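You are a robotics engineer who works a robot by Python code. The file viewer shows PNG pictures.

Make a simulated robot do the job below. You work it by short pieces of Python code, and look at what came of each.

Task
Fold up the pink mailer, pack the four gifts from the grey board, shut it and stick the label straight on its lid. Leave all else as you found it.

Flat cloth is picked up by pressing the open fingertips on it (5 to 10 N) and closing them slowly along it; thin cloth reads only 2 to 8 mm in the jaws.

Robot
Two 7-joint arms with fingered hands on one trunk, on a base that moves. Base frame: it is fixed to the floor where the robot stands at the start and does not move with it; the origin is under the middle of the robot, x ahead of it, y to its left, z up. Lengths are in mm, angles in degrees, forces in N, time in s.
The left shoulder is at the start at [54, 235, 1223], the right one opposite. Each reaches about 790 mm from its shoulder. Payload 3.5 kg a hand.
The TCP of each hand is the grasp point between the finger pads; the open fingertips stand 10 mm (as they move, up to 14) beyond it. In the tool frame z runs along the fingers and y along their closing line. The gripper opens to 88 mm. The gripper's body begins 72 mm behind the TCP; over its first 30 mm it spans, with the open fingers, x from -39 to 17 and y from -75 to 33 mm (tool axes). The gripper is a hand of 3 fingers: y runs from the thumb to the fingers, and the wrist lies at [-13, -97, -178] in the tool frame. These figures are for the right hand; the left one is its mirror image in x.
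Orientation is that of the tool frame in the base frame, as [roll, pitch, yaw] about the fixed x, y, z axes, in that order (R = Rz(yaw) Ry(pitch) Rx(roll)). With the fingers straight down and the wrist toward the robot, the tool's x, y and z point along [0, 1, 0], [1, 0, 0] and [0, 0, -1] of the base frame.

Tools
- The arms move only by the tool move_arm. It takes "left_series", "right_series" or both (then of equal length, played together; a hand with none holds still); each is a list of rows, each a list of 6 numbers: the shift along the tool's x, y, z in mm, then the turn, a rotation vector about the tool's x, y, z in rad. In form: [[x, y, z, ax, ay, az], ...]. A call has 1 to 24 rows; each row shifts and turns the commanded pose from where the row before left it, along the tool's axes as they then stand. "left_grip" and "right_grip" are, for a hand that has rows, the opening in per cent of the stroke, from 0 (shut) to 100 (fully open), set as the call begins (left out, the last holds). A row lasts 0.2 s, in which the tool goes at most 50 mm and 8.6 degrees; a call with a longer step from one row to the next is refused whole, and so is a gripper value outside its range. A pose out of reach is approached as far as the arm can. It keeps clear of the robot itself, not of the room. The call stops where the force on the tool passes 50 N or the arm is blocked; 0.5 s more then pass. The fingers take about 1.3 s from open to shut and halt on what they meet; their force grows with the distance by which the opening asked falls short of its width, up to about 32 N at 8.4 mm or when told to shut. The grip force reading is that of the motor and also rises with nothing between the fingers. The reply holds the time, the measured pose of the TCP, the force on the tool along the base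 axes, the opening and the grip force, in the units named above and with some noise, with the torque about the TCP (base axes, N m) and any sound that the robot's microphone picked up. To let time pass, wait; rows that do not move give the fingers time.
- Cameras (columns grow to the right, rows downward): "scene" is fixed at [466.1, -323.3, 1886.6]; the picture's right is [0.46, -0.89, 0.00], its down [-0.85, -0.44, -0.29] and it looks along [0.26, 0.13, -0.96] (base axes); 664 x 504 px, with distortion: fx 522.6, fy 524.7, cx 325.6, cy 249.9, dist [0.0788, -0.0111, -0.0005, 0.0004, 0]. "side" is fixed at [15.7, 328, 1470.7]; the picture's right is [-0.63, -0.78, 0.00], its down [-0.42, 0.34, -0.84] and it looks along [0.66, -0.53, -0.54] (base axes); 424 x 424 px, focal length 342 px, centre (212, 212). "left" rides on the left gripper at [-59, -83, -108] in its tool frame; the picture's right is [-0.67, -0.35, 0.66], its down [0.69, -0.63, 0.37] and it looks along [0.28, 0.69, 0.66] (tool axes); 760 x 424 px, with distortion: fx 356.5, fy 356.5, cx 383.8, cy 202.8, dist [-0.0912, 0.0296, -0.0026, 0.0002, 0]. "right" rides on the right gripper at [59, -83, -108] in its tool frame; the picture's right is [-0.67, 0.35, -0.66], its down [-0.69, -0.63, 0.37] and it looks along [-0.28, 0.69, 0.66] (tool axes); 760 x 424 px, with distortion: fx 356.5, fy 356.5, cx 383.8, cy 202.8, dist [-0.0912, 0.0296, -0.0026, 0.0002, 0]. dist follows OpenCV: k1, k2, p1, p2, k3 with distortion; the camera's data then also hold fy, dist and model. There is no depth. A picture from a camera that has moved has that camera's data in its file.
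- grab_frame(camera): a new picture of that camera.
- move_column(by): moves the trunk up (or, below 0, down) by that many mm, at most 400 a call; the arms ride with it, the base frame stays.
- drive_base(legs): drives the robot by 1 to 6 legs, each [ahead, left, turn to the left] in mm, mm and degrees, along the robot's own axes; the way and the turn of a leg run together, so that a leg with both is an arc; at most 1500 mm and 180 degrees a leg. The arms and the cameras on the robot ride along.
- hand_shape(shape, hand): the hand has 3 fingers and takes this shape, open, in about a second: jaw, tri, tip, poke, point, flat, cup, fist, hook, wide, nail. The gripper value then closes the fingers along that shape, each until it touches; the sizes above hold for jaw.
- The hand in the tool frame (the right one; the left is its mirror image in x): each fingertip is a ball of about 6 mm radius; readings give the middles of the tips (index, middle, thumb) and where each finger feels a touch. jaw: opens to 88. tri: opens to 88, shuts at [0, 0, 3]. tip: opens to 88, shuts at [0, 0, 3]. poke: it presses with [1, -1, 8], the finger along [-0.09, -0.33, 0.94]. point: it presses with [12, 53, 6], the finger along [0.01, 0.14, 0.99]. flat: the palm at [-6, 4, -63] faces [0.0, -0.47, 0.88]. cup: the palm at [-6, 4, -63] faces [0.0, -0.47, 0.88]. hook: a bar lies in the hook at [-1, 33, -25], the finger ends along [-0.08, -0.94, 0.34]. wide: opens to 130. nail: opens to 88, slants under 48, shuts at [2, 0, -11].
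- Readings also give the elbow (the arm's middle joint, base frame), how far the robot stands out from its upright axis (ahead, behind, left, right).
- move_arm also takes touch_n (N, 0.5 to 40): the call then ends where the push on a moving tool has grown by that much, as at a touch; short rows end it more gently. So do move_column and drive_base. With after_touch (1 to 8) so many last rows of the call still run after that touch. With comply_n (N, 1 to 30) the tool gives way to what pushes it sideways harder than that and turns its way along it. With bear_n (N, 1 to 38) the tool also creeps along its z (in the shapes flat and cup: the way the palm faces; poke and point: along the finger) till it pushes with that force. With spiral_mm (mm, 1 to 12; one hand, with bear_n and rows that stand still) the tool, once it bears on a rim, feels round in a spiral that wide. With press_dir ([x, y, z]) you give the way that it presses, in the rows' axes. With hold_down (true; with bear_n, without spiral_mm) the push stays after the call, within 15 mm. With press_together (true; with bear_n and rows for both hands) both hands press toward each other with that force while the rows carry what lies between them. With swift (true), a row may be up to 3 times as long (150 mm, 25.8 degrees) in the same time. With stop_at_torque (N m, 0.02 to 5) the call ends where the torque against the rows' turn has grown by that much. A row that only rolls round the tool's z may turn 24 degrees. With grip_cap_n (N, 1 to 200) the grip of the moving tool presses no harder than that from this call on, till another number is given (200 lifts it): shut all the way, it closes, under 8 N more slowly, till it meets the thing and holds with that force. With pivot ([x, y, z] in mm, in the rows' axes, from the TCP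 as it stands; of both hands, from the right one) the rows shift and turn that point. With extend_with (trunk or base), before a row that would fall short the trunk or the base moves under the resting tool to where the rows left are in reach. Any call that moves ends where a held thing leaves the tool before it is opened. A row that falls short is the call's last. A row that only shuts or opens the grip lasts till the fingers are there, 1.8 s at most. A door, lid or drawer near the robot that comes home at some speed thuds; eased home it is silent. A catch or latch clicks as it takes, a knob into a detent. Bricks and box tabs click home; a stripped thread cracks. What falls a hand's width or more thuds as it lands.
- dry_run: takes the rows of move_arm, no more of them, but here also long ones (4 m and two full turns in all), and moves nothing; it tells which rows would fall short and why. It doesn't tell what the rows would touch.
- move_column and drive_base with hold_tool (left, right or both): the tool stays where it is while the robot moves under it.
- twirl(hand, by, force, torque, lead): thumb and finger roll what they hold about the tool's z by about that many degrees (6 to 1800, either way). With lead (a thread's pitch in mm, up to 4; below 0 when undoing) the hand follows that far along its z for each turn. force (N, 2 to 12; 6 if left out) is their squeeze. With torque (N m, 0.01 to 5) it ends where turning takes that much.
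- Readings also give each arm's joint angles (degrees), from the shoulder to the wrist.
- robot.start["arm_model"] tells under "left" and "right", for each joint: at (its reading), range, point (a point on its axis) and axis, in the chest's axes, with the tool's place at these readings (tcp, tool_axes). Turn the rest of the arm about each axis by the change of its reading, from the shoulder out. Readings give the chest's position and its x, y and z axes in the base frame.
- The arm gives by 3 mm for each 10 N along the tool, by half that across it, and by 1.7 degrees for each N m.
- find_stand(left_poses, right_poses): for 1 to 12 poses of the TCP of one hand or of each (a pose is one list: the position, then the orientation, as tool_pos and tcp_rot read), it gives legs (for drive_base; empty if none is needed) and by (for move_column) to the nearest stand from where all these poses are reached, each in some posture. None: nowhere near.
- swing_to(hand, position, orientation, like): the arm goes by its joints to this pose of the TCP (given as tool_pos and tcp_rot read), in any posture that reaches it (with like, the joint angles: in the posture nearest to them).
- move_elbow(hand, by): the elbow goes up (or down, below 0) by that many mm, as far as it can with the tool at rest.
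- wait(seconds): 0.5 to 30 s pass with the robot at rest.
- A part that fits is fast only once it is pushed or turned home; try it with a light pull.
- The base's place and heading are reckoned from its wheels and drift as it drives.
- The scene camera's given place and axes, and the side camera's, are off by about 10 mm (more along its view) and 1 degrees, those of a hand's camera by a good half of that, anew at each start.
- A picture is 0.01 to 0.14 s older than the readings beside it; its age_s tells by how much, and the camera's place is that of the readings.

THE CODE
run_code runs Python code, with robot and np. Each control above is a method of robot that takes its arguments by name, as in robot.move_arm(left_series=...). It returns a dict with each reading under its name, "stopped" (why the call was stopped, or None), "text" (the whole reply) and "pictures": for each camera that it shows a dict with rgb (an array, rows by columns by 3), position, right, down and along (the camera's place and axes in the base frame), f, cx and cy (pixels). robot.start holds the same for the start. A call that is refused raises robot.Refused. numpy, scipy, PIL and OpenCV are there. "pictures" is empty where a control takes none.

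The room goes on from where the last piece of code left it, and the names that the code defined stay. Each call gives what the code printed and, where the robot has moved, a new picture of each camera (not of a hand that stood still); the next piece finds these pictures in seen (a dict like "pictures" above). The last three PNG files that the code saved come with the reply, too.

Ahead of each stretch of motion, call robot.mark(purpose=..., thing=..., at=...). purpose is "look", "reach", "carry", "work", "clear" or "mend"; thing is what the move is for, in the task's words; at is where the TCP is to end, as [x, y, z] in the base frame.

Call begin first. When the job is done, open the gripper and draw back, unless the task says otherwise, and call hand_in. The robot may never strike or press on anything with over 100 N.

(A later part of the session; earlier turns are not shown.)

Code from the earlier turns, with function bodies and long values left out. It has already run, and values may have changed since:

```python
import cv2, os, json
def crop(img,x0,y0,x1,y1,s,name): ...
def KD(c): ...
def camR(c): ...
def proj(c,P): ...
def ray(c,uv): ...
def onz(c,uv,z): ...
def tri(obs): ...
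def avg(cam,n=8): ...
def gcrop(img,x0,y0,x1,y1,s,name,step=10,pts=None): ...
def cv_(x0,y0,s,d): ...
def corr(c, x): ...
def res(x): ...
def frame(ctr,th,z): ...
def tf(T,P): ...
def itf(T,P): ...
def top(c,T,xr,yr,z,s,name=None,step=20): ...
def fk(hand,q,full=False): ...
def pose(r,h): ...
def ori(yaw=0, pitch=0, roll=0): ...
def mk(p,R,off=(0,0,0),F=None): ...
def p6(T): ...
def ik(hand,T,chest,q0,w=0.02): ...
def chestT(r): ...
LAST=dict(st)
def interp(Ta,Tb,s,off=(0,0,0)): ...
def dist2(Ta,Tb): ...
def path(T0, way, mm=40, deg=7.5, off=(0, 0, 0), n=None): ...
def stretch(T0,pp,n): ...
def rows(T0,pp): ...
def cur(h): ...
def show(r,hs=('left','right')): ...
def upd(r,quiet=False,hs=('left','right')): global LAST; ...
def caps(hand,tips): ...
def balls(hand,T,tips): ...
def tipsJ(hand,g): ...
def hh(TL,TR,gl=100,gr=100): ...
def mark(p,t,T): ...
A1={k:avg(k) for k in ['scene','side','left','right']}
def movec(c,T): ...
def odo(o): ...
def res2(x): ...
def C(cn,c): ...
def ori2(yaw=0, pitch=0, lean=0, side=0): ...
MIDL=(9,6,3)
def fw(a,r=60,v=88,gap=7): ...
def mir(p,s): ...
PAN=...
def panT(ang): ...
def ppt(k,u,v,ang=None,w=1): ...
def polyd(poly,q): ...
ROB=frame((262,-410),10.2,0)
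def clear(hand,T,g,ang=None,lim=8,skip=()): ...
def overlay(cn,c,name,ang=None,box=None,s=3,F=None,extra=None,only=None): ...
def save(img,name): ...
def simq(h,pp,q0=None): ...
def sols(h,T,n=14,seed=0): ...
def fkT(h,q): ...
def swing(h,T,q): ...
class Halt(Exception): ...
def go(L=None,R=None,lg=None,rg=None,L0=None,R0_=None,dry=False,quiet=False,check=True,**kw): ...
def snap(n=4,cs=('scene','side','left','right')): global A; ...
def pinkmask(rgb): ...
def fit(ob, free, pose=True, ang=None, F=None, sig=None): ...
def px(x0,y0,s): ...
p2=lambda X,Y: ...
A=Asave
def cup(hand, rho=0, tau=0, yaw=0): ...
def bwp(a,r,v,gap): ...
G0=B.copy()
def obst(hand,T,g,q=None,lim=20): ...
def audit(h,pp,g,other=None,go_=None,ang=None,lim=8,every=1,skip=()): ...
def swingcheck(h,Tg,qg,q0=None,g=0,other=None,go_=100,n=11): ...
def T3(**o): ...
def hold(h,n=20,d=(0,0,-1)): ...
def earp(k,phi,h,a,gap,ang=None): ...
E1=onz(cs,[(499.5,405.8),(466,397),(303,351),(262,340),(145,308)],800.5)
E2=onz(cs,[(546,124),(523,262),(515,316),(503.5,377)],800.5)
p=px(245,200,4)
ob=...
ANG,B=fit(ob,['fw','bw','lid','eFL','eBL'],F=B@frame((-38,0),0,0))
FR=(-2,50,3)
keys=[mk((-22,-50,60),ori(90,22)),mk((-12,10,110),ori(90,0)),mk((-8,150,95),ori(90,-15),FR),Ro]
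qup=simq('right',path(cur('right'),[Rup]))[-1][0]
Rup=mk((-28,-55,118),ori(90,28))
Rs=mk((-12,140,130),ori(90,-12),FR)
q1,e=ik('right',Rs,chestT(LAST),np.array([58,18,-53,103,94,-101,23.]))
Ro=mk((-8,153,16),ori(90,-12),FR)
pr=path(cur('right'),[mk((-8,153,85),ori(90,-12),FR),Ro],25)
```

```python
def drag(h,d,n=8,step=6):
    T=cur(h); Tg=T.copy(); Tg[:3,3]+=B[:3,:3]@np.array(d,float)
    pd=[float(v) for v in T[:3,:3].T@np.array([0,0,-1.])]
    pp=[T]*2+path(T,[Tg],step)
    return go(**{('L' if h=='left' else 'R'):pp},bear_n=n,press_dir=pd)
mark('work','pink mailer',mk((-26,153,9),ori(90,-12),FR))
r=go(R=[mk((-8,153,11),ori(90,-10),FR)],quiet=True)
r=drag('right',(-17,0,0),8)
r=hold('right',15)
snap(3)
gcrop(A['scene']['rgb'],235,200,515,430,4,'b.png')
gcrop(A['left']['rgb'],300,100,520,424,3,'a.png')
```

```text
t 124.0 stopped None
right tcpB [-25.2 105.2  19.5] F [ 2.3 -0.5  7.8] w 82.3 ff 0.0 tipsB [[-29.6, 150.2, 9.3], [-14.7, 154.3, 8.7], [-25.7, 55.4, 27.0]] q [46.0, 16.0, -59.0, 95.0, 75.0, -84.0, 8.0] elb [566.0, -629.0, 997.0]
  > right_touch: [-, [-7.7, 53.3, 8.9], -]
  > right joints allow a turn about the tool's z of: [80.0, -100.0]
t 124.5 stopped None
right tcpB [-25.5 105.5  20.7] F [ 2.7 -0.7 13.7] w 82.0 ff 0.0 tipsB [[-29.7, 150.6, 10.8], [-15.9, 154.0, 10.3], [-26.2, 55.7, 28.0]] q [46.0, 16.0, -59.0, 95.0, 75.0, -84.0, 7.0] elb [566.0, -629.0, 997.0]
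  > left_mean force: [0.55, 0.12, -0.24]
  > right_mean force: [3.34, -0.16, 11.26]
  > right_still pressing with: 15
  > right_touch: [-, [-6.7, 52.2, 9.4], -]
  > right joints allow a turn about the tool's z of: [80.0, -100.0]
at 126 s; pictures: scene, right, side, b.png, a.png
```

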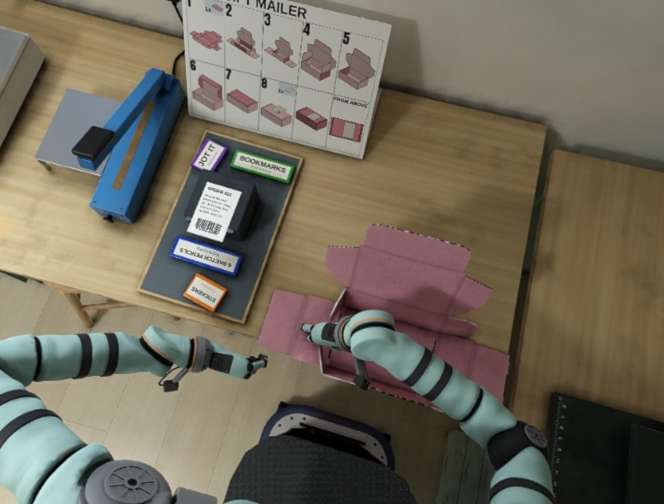

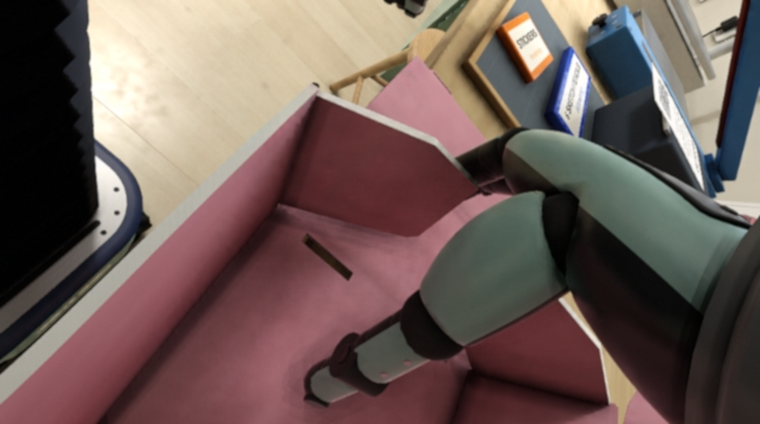

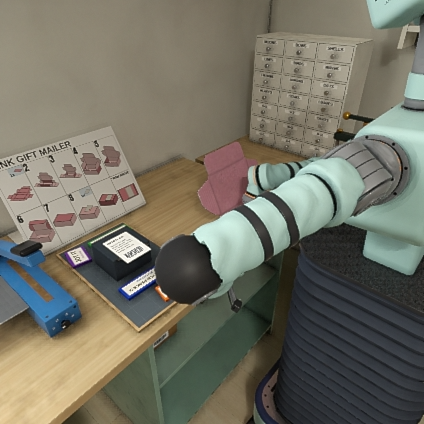

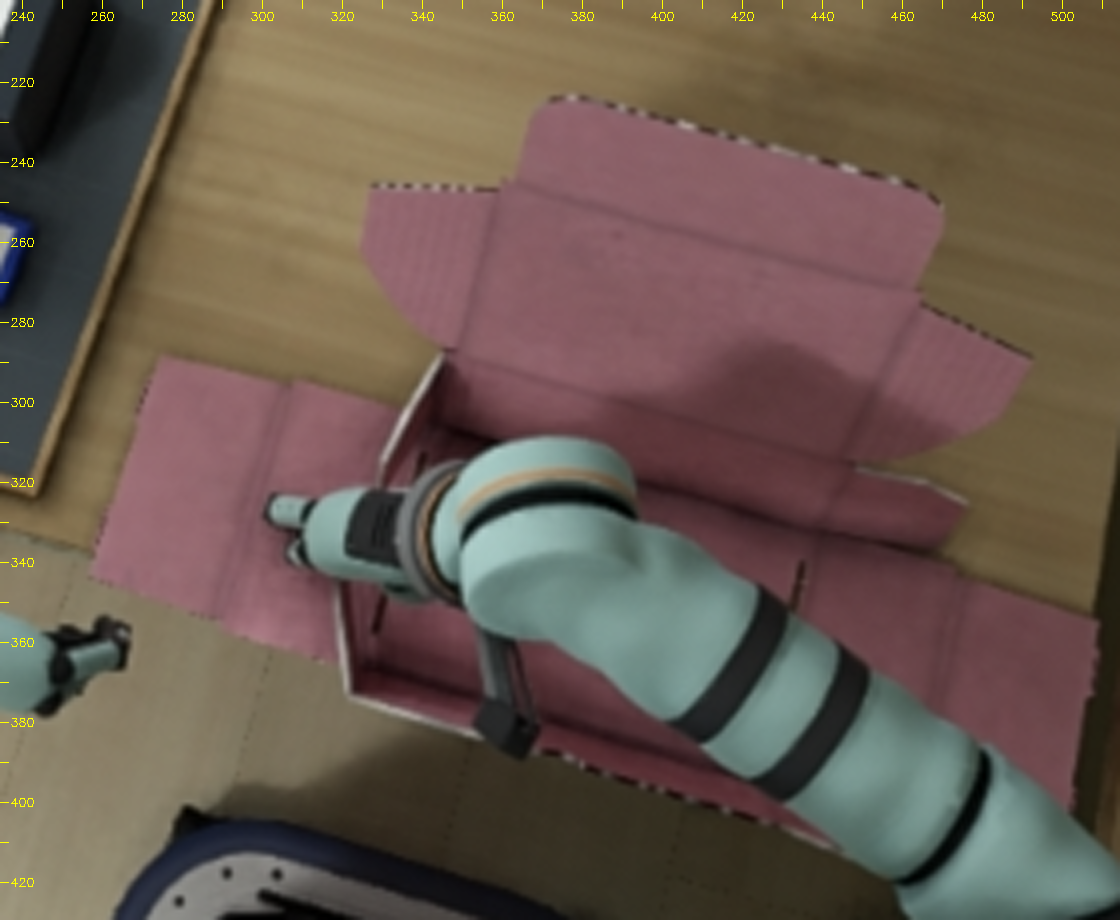

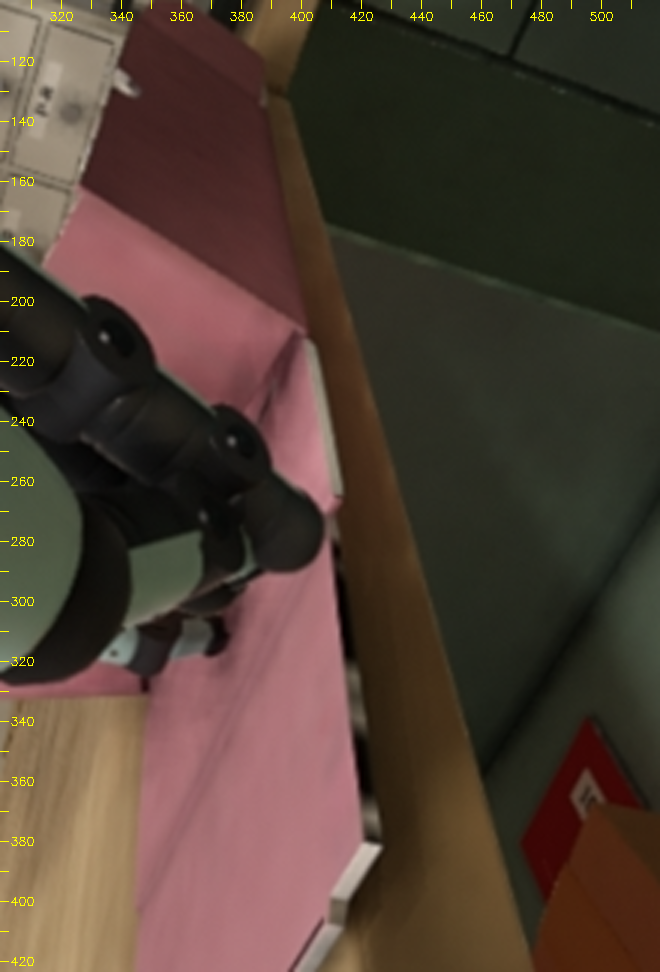

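```python
p=px(235,200,4); w=px(300,100,3)
ob=[('scene','floor',(35,-101.5),p(799,585)),('scene','iL',(60.5,251),p(160,354)),('scene','iL',(-60.5,251),p(89,575)),('scene','iR',(60.5,-251),p(1100,622)),('scene','oL',(67,177),p(296,379)),
('scene','lid',(264,97.5),p(503,179)),('scene','wL',(236,157),p(369,186)),('scene','wR',(236,-157),p(1034,357)),('scene','fw',(-135.3,105),p(351,693)),('left','iL',(-60.5,251,1),w(374,848)),('left','oL',(-67,177,1),w(338,500))]
ANG,B=fit(ob,['fw','bw'])
print(np.round(itf(B,E1)))
def spn(psi,u,s=1,r=50,gap=7):
    a=np.radians(psi); return np.array([u,s*(177+r*np.cos(a)+gap*np.sin(a)),1+r*np.sin(a)-gap*np.cos(a)])
seqS=[(-2,-66,38),(2,-60,38),(10,-57,38),(22,-54,36),(36,-51,32),(50,-48,27),(64,-46,22),(78,-44,17),(90,-43,12),(98,-42,9)]
kS=[mk(spn(a,u_),ori2(-90,pt,ln),MIDL) for (a,u_,ln),pt in zip(seqS,[24,24,24,26,28,30,32,34,36,38])]
pre=[mk((-80,228,8),ori2(-90,24,33),MIDL),mk((-73,227,-9),ori2(-90,24,38),MIDL)]
audit('left',pre+kS,0,cur('right'),LAST['right_fingertips'],ang=[{**ANG,'sL':max(0,a)} for a in [0,0]+[s_[0] for s_ in seqS]],lim=6)
```

```text
shift [-3.   0.9  1.8] {'fw': np.float64(74.3), 'bw': np.float64(70.5)} res [[-0.0, 0.0], [-0.1, -0.2], [-0.2, 0.1], [-0.3, -0.5], [0.1, 0.0], [0.2, 0.3], [0.4, -0.1], [0.6, -0.0], [-0.4, -0.1], [0.6, 0.1], [-0.1, -0.2]]
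[[ -43. -249.    0.]
 [ -45. -183.    0.]
 [ -49.  155.    0.]
 [ -51.  243.    0.]
 [ -53.  496.    0.]]
0 [-88, 235, 3] [] [] (78, 'midP', 'idxP') [24, 76, -76, 115, 4, 23, -15] 0.0 [-259, 563, 316]
1 [-80, 234, -14] [] [] (77, 'midP', 'idxP') [19, 72, -72, 110, 3, 25, -21] 0.0 [-268, 557, 293]
2 [-73, 233, -13] [('iL', 'midD', 1.3), ('table', 'midD', 5.8)] [] (72, 'midP', 'idxP') [21, 72, -73, 110, 3, 25, -20] 0.0 [-263, 556, 294]
3 [-67, 234, -10] [('iL', 'midD', -4.7), ('table', 'midD', -0.2)] [] (67, 'midP', 'idxP') [22, 72, -73, 110, 3, 25, -19] 0.0 [-259, 556, 297]
4 [-64, 234, -3] [('iL', 'midD', -5.6), ('table', 'midD', -2.1)] [] (64, 'midP', 'idxP') [23, 73, -73, 111, 3, 24, -18] 0.0 [-257, 558, 302]
5 [-61, 233, 8] [('iL', 'midD', -5.8), ('table', 'thD', -1.2)] [] (60, 'midP', 'idxP') [26, 74, -76, 111, 2, 27, -15] 0.0 [-247, 558, 311]
6 [-59, 228, 20] [('iL', 'midD', -5.7)] [] (55, 'midD', 'idxP') [32, 75, -80, 111, 1, 29, -9] 0.0 [-234, 558, 323]
7 [-56, 221, 30] [('iL', 'midD', -5.8)] [] (46, 'midD', 'idxP') [37, 75, -84, 111, 0, 32, -2] 0.0 [-219, 555, 332]
8 [-54, 212, 39] [('iL', 'midD', -7.0)] [] (37, 'midD', 'idxP') [42, 74, -87, 110, -1, 34, 4] 0.0 [-205, 550, 337]
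9 [-52, 201, 45] [('iL', 'midD', -7.5)] [] (26, 'midD', 'idxP') [46, 73, -89, 109, -1, 36, 10] 0.0 [-192, 544, 339]
10 [-52, 191, 48] [('iL', 'midD', -1.9)] [] (17, 'midD', 'idxP') [48, 71, -91, 107, -1, 39, 14] 0.0 [-180, 538, 337]
11 [-51, 184, 49] [('iL', 'idxD', -1.2)] [] (11, 'midD', 'idxP') [49, 69, -92, 105, -1, 42, 16] 0.0 [-174, 532, 332]
at 126 s; pictures: none, as the robot has not moved
```

```python
seqS=[(-2,-66,38),(3,-61,38),(12,-59,38),(24,-58,38),(36,-57,37),(48,-56,35),(60,-55,30),(72,-52,24),(84,-50,17),(94,-48,11)]
kS=[mk(spn(a,u_),ori2(-90,pt,ln),MIDL) for (a,u_,ln),pt in zip(seqS,[24,24,24,26,28,30,33,36,38,40])]
mark('work','left inner wall of the pink mailer',kS[5])
r=go(L=path(cur('left'),pre,18)+kS[:6]+[kS[5]]*2); show(r,('right',))
snap(2)
overlay('scene',A['scene'],'b.png',ang={**ANG,'sL':55},box=(235,250,405,400),s=6)
overlay('left',A['left'],'a.png',ang={**ANG,'sL':55},box=(250,100,600,424),s=2,only=['oL','sL','iL'])
```

```text
t 128.4 stopped None
left tcpB [-64.  222.8  28.2] F [-3.6  2.4 -1.7] w 0.0 ff 32.1 tipsB [[-66.4, 223.0, 23.3], [-55.7, 221.2, 32.8], [-63.0, 220.4, 30.1]] q [28.0, 76.0, -76.0, 112.0, 0.0, 31.0, -13.0] elb [297.0, 122.0, 1123.0]
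  > left_mean force: [-4.5, 0.85, -1.8]
  > right_mean force: [4.57, 0.02, 14.3]
  > right_still pressing with: 15
  > right_touch: [-, [-6.9, 54.3, 9.4], -]
  > left joints allow a turn about the tool's z of: [80.0, -110.0]
t 128.4 stopped None
right tcpB [-18.8 104.6  18.2] F [ 4.6 -0.7 14.5] w 81.9 ff 0.0 tipsB [[-21.6, 149.9, 8.6], [-6.5, 153.6, 8.4], [-21.1, 54.8, 25.0]] q [45.0, 16.0, -59.0, 95.0, 75.0, -83.0, 7.0] elb [563.0, -630.0, 994.0]
  > left_mean force: [-4.5, 0.85, -1.8]
  > right_mean force: [4.57, 0.02, 14.3]
  > right_still pressing with: 15
  > right_touch: [-, [-6.9, 54.3, 9.4], -]
  > left joints allow a turn about the tool's z of: [80.0, -110.0]
at 128 s; pictures: scene, left, side, b.png, a.png
```

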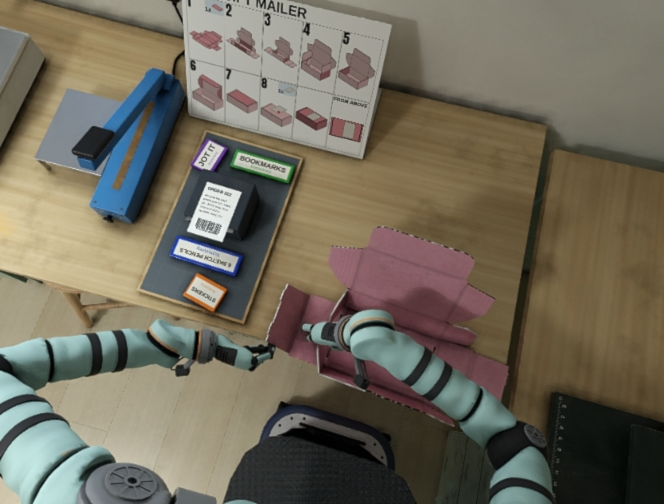

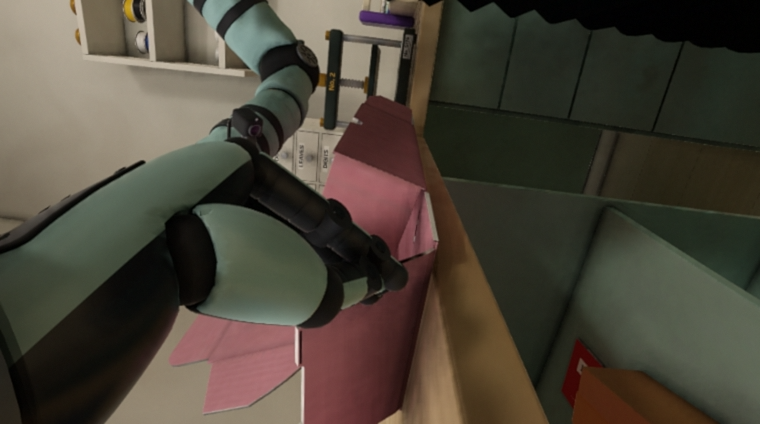

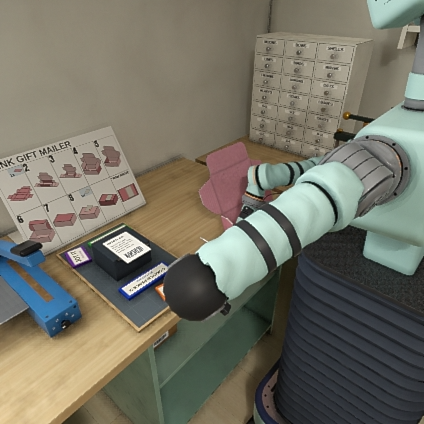

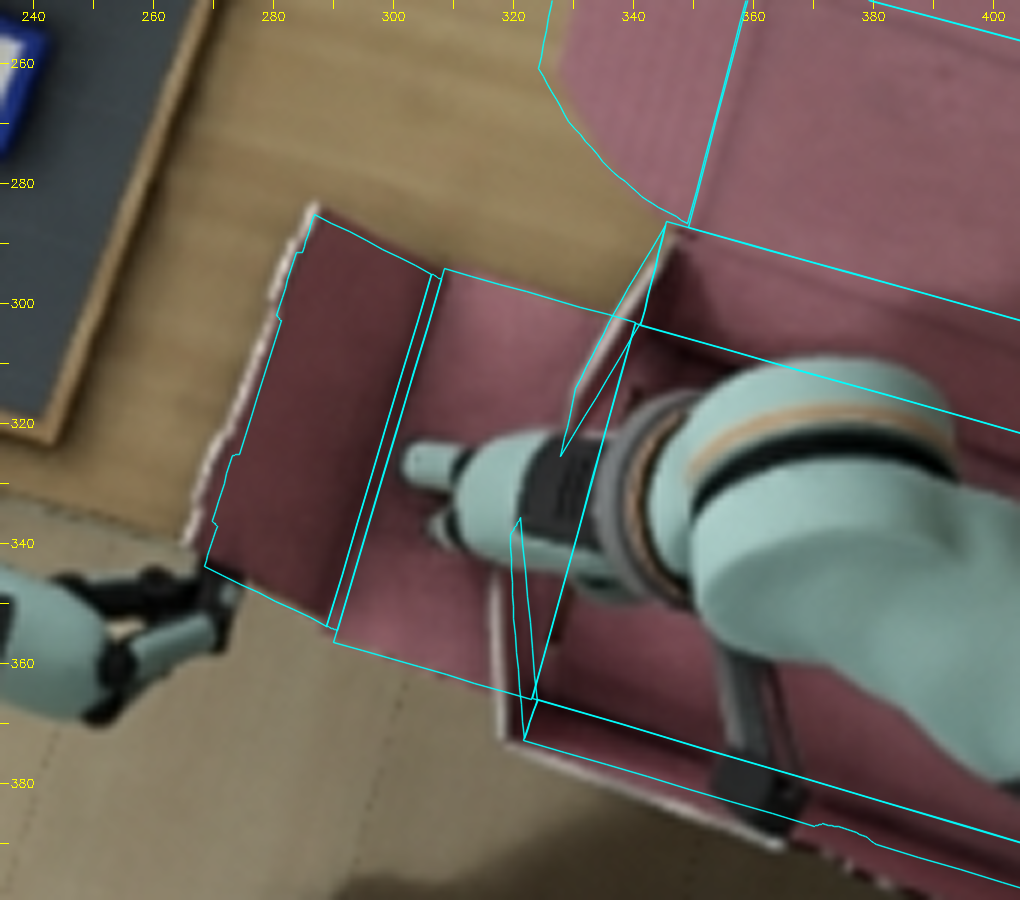

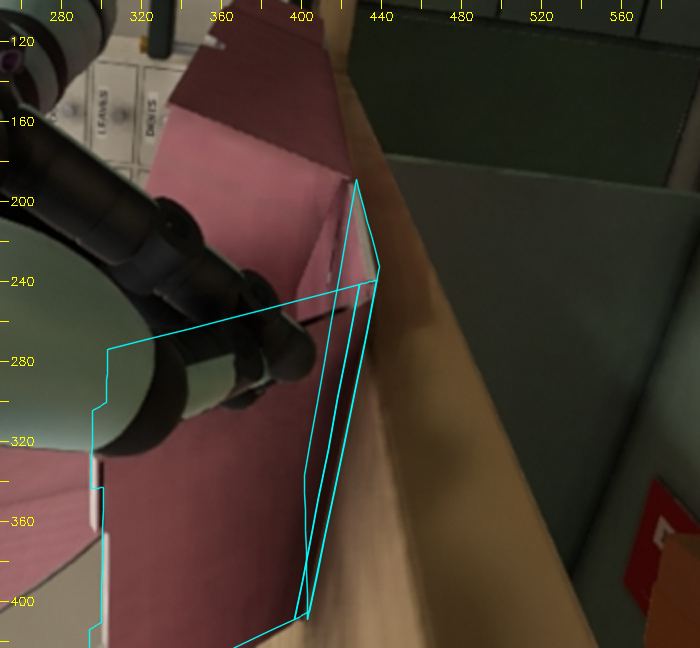

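```python
p=px(235,250,6)
ob=[('scene','iL',(60.5,251),p(315,204)),('scene','iL',(-60.5,251),p(187,545)),('scene','fw',(-135.3,105),p(505,741)),('scene','fw',(-135.3,10),p(782,845)),('scene','bw',(135.5,105),p(680,232)),('scene','oL',(67,177),p(447,268)),('scene','oL',(-67,177),p(318,628))]
ANG,B=fit(ob,['sL'],ang={**ANG,'sL':53})
print(np.round(itf(B,tf(cur('left'),LAST['left_fingertips'])),1))
seqS=[(58,-59,31,35),(68,-58,25,39),(78,-56,18,42),(87,-53,11,43),(95,-50,6,43)]
kS=[mk(spn(a,u_),ori2(-90,pt,ln),MIDL) for a,u_,ln,pt in seqS]
audit('left',kS,0,cur('right'),LAST['right_fingertips'],ang=[{**ANG,'sL':s_[0]} for s_ in seqS],lim=6)
print(clear('right',cur('right'),LAST['right_fingertips'],{**ANG,'sL':97},lim=8))
```

```text
shift [-9.1  2.1 -3.6] {'sL': np.float64(51.9)} res [[0.3, -0.3], [-0.3, 0.2], [-0.8, -0.2], [0.6, -0.1], [-0.9, 0.2], [0.9, -0.4], [0.2, 0.5]]
[[-71.  216.9  23.3]
 [-60.1 215.7  32.8]
 [-67.4 214.5  30.1]]
0 [-66, 216, 34] [('iL', 'midD', -4.0)] [] (50, 'midD', 'idxP') [36, 74, -82, 106, -7, 43, -7] 0.0 [-246, 537, 324]
1 [-66, 209, 40] [('iL', 'midD', -4.6)] [] (44, 'midD', 'idxP') [39, 72, -85, 103, -9, 49, -2] 0.0 [-232, 531, 322]
2 [-64, 201, 44] [('iL', 'midD', -3.9)] [] (36, 'midD', 'idxP') [42, 70, -87, 101, -9, 54, 4] 0.0 [-219, 525, 320]
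3 [-61, 193, 47] [('iL', 'midD', -0.9)] [] (29, 'midD', 'idxP') [45, 68, -89, 99, -9, 55, 11] 0.0 [-207, 519, 320]
4 [-59, 186, 49] [('iL', 'midD', -0.8)] [] (22, 'midD', 'idxP') [48, 67, -91, 99, -8, 55, 17] 0.0 [-197, 515, 321]
[('eFL', 'palm1', 0.4), ('oL', 'midD', -0.1), ('iL', 'midP', 5.6), ('table', 'midD', 1.9)]
at 128 s; pictures: none, as the robot has not moved
```

```python
kS.append(mk(spn(100,-48),ori2(-90,43,4),MIDL))
mark('work','left inner wall of the pink mailer',kS[-1])
r=go(L=path(cur('left'),kS,12,8)+[kS[-1]]*2)
snap(2,('scene','left'))
overlay('scene',A['scene'],'b.png',ang={**ANG,'sL':100},box=(235,250,405,400),s=5)
kb=[mk(spn(a,u_),ori2(-90,pt,ln),MIDL) for a,u_,ln,pt in [(88,-48,4,43),(74,-50,6,43),(60,-52,8,43)]]+[mk((-52,236,38),ori2(-90,42,8),MIDL),mk((-48,252,40),ori2(-90,42,6),MIDL)]
for T in kb: print(clear('left',T,0,{**ANG,'sL':45},lim=5),obst('left',T,0))
mark('clear','left inner wall of the pink mailer',kb[-1])
r=go(L=kb)
snap(3)
overlay('scene',A['scene'],'c.png',ang={**ANG,'sL':45},box=(235,250,405,400),s=5)
overlay('left',A['left'],'a.png',ang={**ANG,'sL':45},box=(250,100,600,424),s=3,only=['oL','sL','iL'])
```

```text
t 130.7 stopped None
left tcpB [-58.  180.8  49.6] F [-10.8   4.9   0.1] w 0.0 ff 32.0 tipsB [[-62.6, 180.4, 46.7], [-48.9, 178.6, 49.0], [-56.2, 178.6, 51.3]] q [48.0, 67.0, -92.0, 99.0, -8.0, 55.0, 18.0] elb [378.0, 101.0, 1124.0]
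  > left_mean force: [-10.65, 2.26, 0.05]
  > left_touch: [-, [12.9, 16.2, -2.7], -]
  > right_mean force: [5.83, -0.39, 15.29]
  > right_still pressing with: 15
  > right_touch: [-, [-5.7, 50.0, 9.5], -]
  > left joints allow a turn about the tool's z of: [200.0, -60.0]
[('iL', 'thD', -4.8)] []
[('iL', 'thD', -7.8)] []
[('iL', 'thD', -1.4)] []
[('iL', 'midD', 0.3)] [('gifts', 'thD', 17)]
[] [('gifts', 'thD', 10)]
t 132.6 stopped None
left tcpB [-54.4 259.2  37.9] F [-0.2 -0.2  0.3] w 0.0 ff 31.7 tipsB [[-58.9, 258.9, 34.8], [-46.1, 256.4, 38.7], [-52.7, 257.1, 39.6]] q [47.0, 72.0, -93.0, 90.0, -13.0, 70.0, 10.0] elb [360.0, 110.0, 1136.0]
  > right_still pressing with: 15
  > right_touch: [-, [-7.0, 50.4, 10.6], -]
  > left joints allow a turn about the tool's z of: [200.0, -80.0]
at 133 s; pictures: scene, left, side, b.png, c.png, a.png
```

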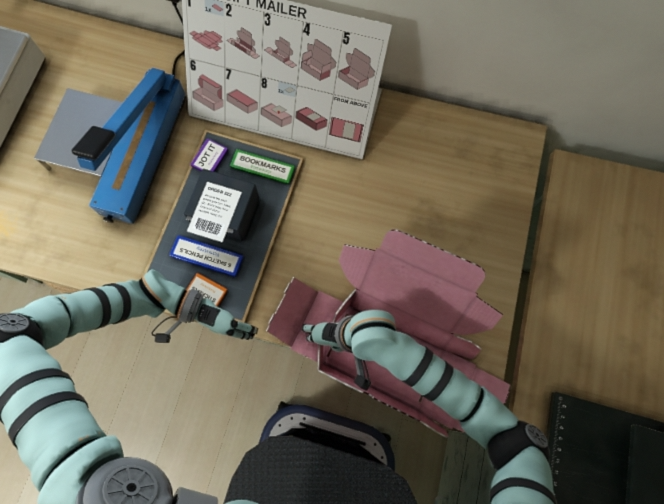

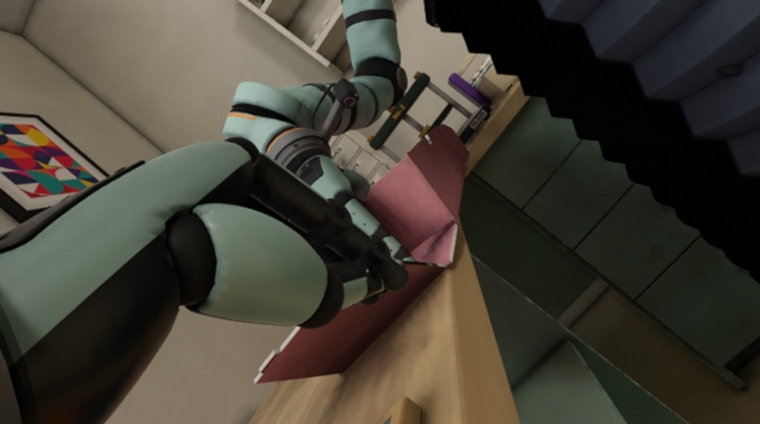

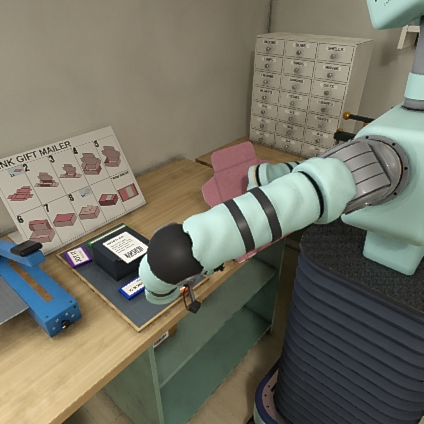

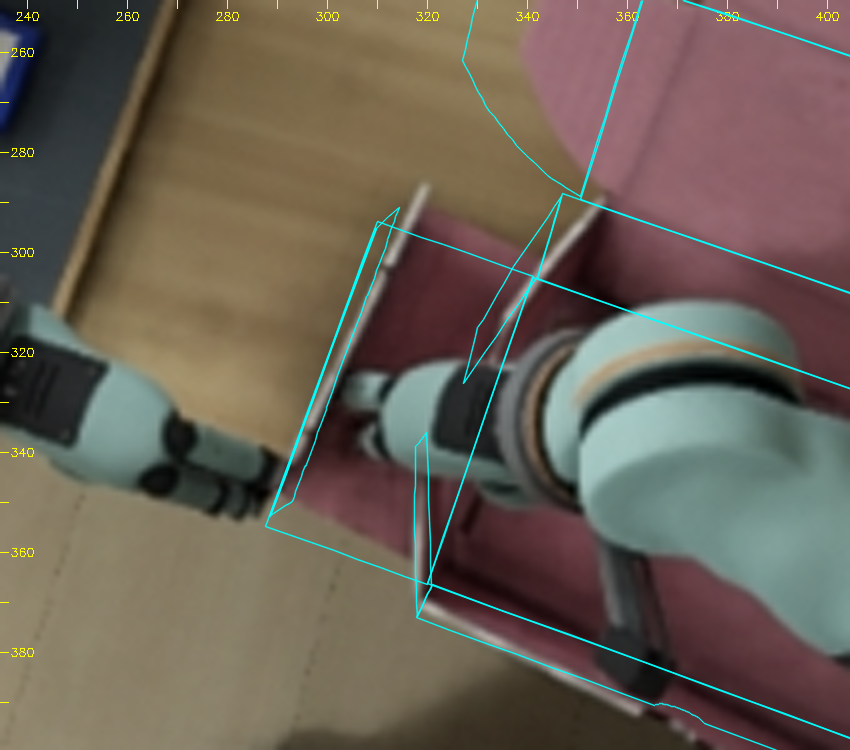

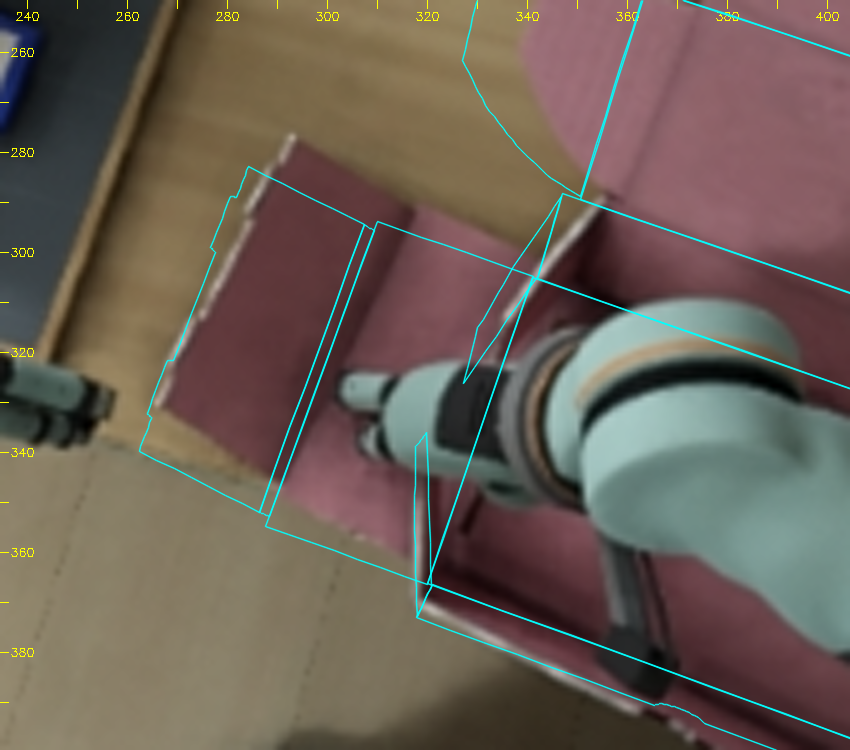

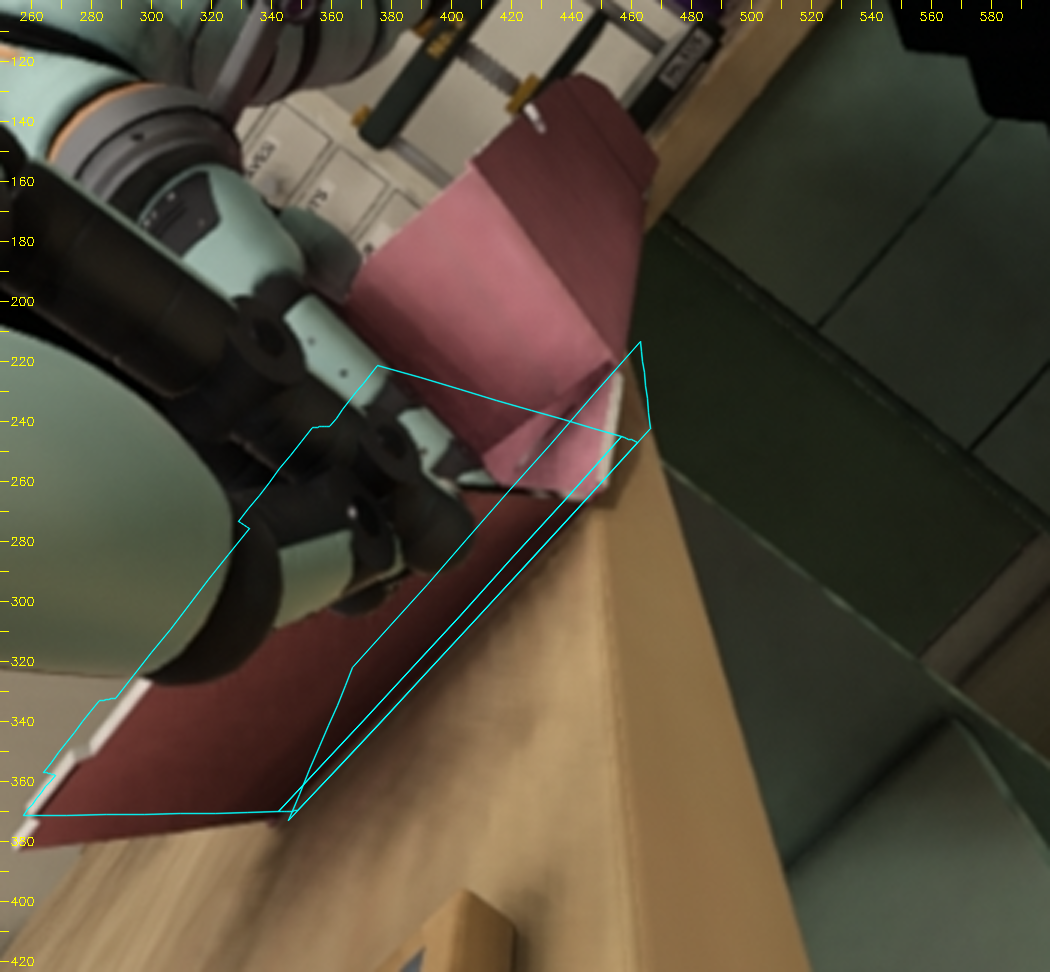

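```python
gcrop(A['scene']['rgb'],250,215,530,445,4,'a.png')
```

```text
at 133 s; pictures: a.png
```

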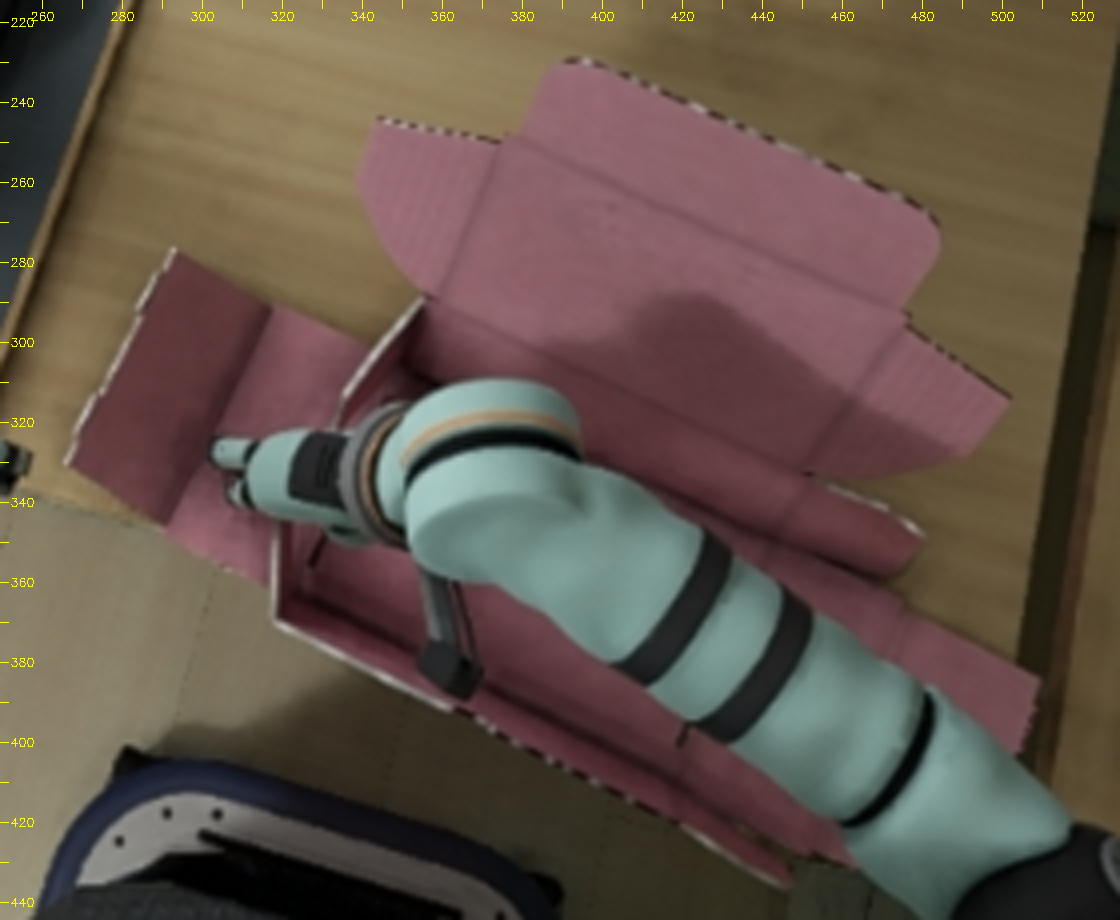

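```python
p=px(250,215,4)
ob=[('scene','iL',(60.5,251),p(175,249)),('scene','iL',(-60.5,251),p(67,463)),('scene','fw',(-135.3,105),p(277,622)),('scene','fw',(-135.3,10),p(452,710)),('scene','bw',(135.5,105),p(425,298)),('scene','oL',(67,177),p(279,303)),('scene','oL',(-67,177),p(165,535)),
('scene','iR',(60.5,-251),p(1040,680)),('scene','wL',(236,157),p(377,119)),('scene','wR',(236,-157),p(1012,398)),('scene','lid',(137,-98.5),p(808,474)),('scene','eFR',(-117.5,-167),p(790,888))]
ANG,B=fit(ob,['sL','fw','bw','lid'],ang={**ANG,'sL':48})
print(np.degrees(np.arctan2(B[1,0],B[0,0])),B[:3,3]); print(np.round(itf(B,E1)),np.round(itf(B,E2)))
def com(ang=None):
    Ts=panT(ANG if ang is None else ang); m=0;c=0
    for k,T in Ts.items():
        P=np.array(PAN[k][3],np.float32); Mo=cv2.moments(P); a=abs(Mo['m00']); m+=a; c=c+a*tf(T,[Mo['m10']/Mo['m00'],Mo['m01']/Mo['m00'],1])
    return c/m
print('com',com(),'R tips',np.round(itf(B,tf(cur('right'),LAST['right_fingertips'])),1),'L tips',np.round(itf(B,tf(cur('left'),LAST['left_fingertips'])),1))
```

```text
shift [-5.2 -6.3 -6.1] {'sL': np.float64(43.4), 'fw': np.float64(73.6), 'bw': np.float64(71.2), 'lid': np.float64(-8.8)} res [[0.2, -0.3], [-0.2, 0.0], [-0.9, -0.5], [0.8, 0.1], [-0.3, -0.2], [-0.8, -0.1], [-0.6, -0.1], [0.3, -0.2], [-0.0, -0.0], [0.9, 0.1], [-0.5, -0.1], [1.2, 1.5]]
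1.0100868789706818 [ 626.49249514 -388.50392464  800.5       ]
[[  13. -247.    0.]
 [  -0. -182.    0.]
 [ -61.  151.    0.]
 [ -77.  237.    0.]
 [-122.  487.    0.]] [[ 651. -129.    0.]
 [ 314. -193.    0.]
 [ 196. -216.    0.]
 [  69. -236.    0.]]
com [39.17861137 -1.57310343 54.68177428] R tips [[-32.9 152.2   8.5]
 [-19.3 155.9   8.2]
 [-15.9  57.5  25.8]] L tips [[-81.7 258.   34.8]
 [-68.6 256.9  38.7]
 [-75.3 256.9  39.6]]
at 133 s; pictures: none, as the robot has not moved
```

```python
Rh=mk((18,-38,19),ori(90,1))
pr=path(cur('right'),[mk((-22,150,90),ori(88,-10),FR),mk((10,-20,100),ori(90,0)),mk((18,-38,60),ori(90,1)),Rh],35)
def edgep(psi,u,s=1):
    a=np.radians(psi); return np.array([u,s*(177+74*np.cos(a)+1.9),1+74*np.sin(a)-18.5])
FC=(2,6,3)
L0=mk(edgep(43,-3)+[0,12,0],ori(-90,43),FC)
pl=path(cur('left'),[L0],20)
audit('right',pr,100,lim=8,every=2); audit('left',pl,0,lim=8)
mark('reach','pink mailer',Rh)
r=go(L=pl,R=pr)
r=go(R=[mk((18,-38,13),ori(90,1))],quiet=True)
r=hold('right',20)
snap(3)
overlay('scene',A['scene'],'c.png',box=(240,230,520,440),s=4)
```

```text
0 [-23, 105, 46] [] []  [47, 18, -58, 99, 76, -87, 15] 0.0 [-58, -242, 202]
2 [-26, 101, 102] [] []  [53, 20, -57, 106, 82, -96, 31] 0.0 [-36, -242, 228]
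4 [-8, 41, 101] [] []  [45, 31, -50, 114, 84, -90, 20] 0.0 [-55, -313, 218]
6 [10, -20, 100] [] []  [36, 41, -42, 118, 89, -83, 5] 0.0 [-86, -376, 218]
8 [18, -38, 60] [] []  [30, 41, -40, 113, 87, -78, -5] 0.0 [-110, -386, 203]
10 [18, -38, 19] [('floor', 'thD', 6.6)] []  [27, 38, -41, 108, 84, -74, -12] 0.0 [-126, -379, 186]
0 [-59, 257, 36] [] [('gifts', 'thD', 7)]  [50, 68, -94, 84, -15, 74, 13] 0.0 [-242, 497, 327]
1 [-41, 255, 34] [] [('gifts', 'thD', 7)]  [52, 64, -95, 79, -17, 78, 15] 0.0 [-224, 487, 320]
2 [-23, 253, 33] [('iL', 'idxD', 7.4)] [('disp', 'forearm', 13), ('gifts', 'cam', 5)]  [54, 60, -95, 72, -19, 82, 17] 0.0 [-206, 474, 313]
3 [-5, 251, 31] [('iL', 'midD', 7.8)] [('disp', 'forearm', -10), ('gifts', 'cam', 4)]  [56, 56, -96, 65, -21, 88, 18] 0.0 [-188, 459, 305]
t 136.0 stopped None
left tcpB [ -5.6 251.5  29.5] F [ 0.4 -0.3  0.3] w 0.0 ff 31.0 tipsB [[-10.4, 251.2, 27.0], [2.8, 248.6, 29.4], [-3.7, 249.4, 31.0]] q [55.0, 56.0, -95.0, 66.0, -22.0, 88.0, 18.0] elb [430.0, 64.0, 1107.0]
right tcpB [ 18.8 -39.7  17.4] F [ 0.6  0.3 -0.4] w 81.8 ff 0.0 tipsB [[13.7, 8.0, 14.5], [28.4, 10.9, 14.2], [18.8, -90.0, 17.2]] q [28.0, 38.0, -43.0, 108.0, 83.0, -75.0, -11.0] elb [510.0, -769.0, 992.0]
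  > left joints allow a turn about the tool's z of: [360.0, -240.0]
  > right joints allow a turn about the tool's z of: [110.0, -230.0]
  > the left wrist leant on something, up to 11 N
t 137.5 stopped None
right tcpB [ 18.1 -38.   10.1] F [-0.8 -1.3 20.4] w 81.2 ff 0.1 tipsB [[13.1, 9.8, 8.9], [26.8, 11.4, 9.1], [18.4, -88.5, 7.4]] q [26.0, 38.0, -42.0, 106.0, 83.0, -72.0, -15.0] elb [505.0, -771.0, 985.0]
  > left_mean force: [-0.15, -0.03, -0.05]
  > right_mean force: [0.02, -1.05, 11.89]
  > right_still pressing with: 20
  > right_touch: [-, [-6.9, 52.2, 8.7], [0.9, -51.9, 4.8]]
  > right joints allow a turn about the tool's z of: [110.0, -230.0]
at 138 s; pictures: scene, right, left, side, c.png
```

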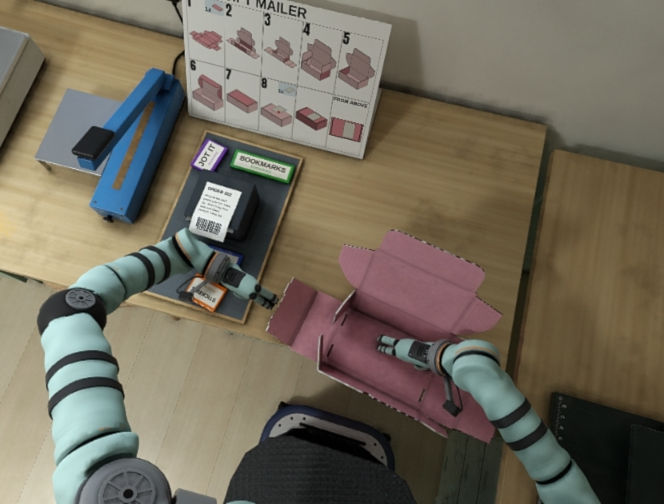

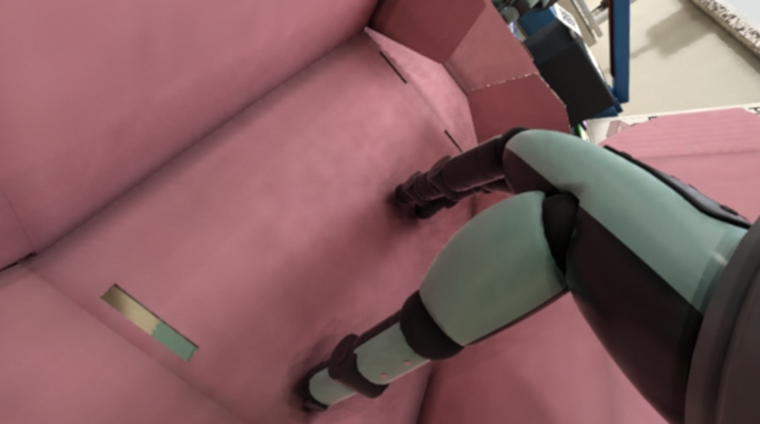

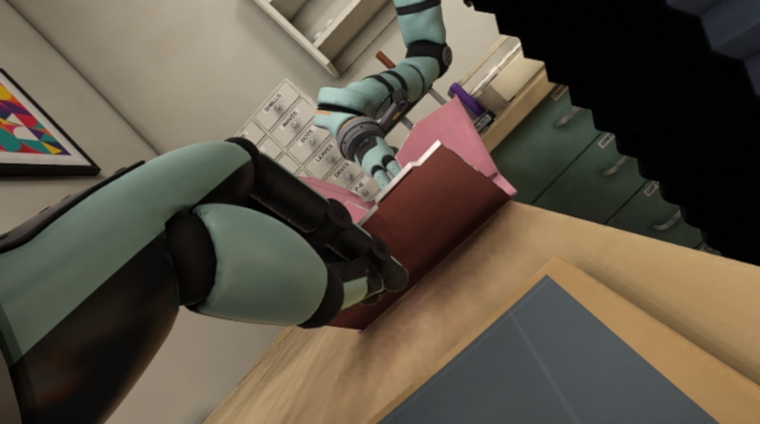

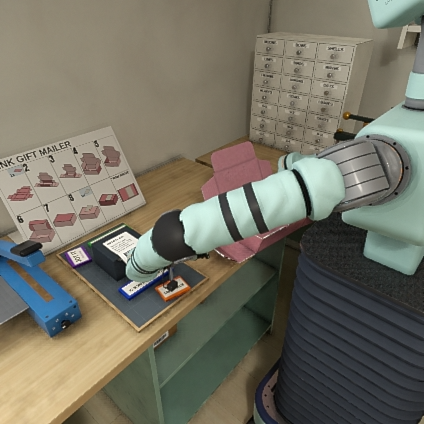

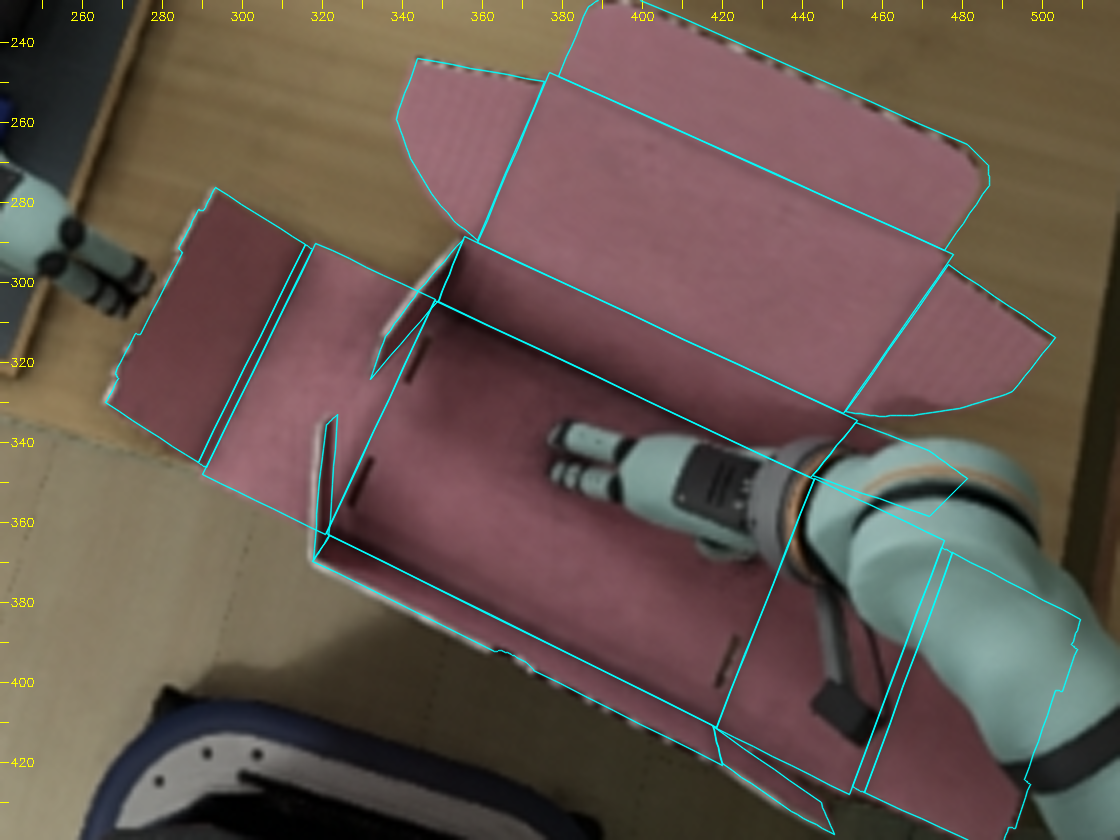

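```python
im=np.hstack([gcrop(A1['scene']['rgb'],160,150,280,320,5,None),gcrop(A['scene']['rgb'],160,150,280,320,5,None)]); save(im,'a.png')
im=np.vstack([gcrop(A1['side']['rgb'],70,215,210,310,6,None),gcrop(A['side']['rgb'],70,215,210,310,6,None)]); save(im,'b.png')
print(np.round(itf(G0,tf(cur('left'),(13,-97,-178)))),np.round(itf(G0,tf(cur('left'),(13,-64,-134)))))
```

```text
[-11. 436.  96.] [-19. 382.  85.]
at 138 s; pictures: a.png, b.png
```

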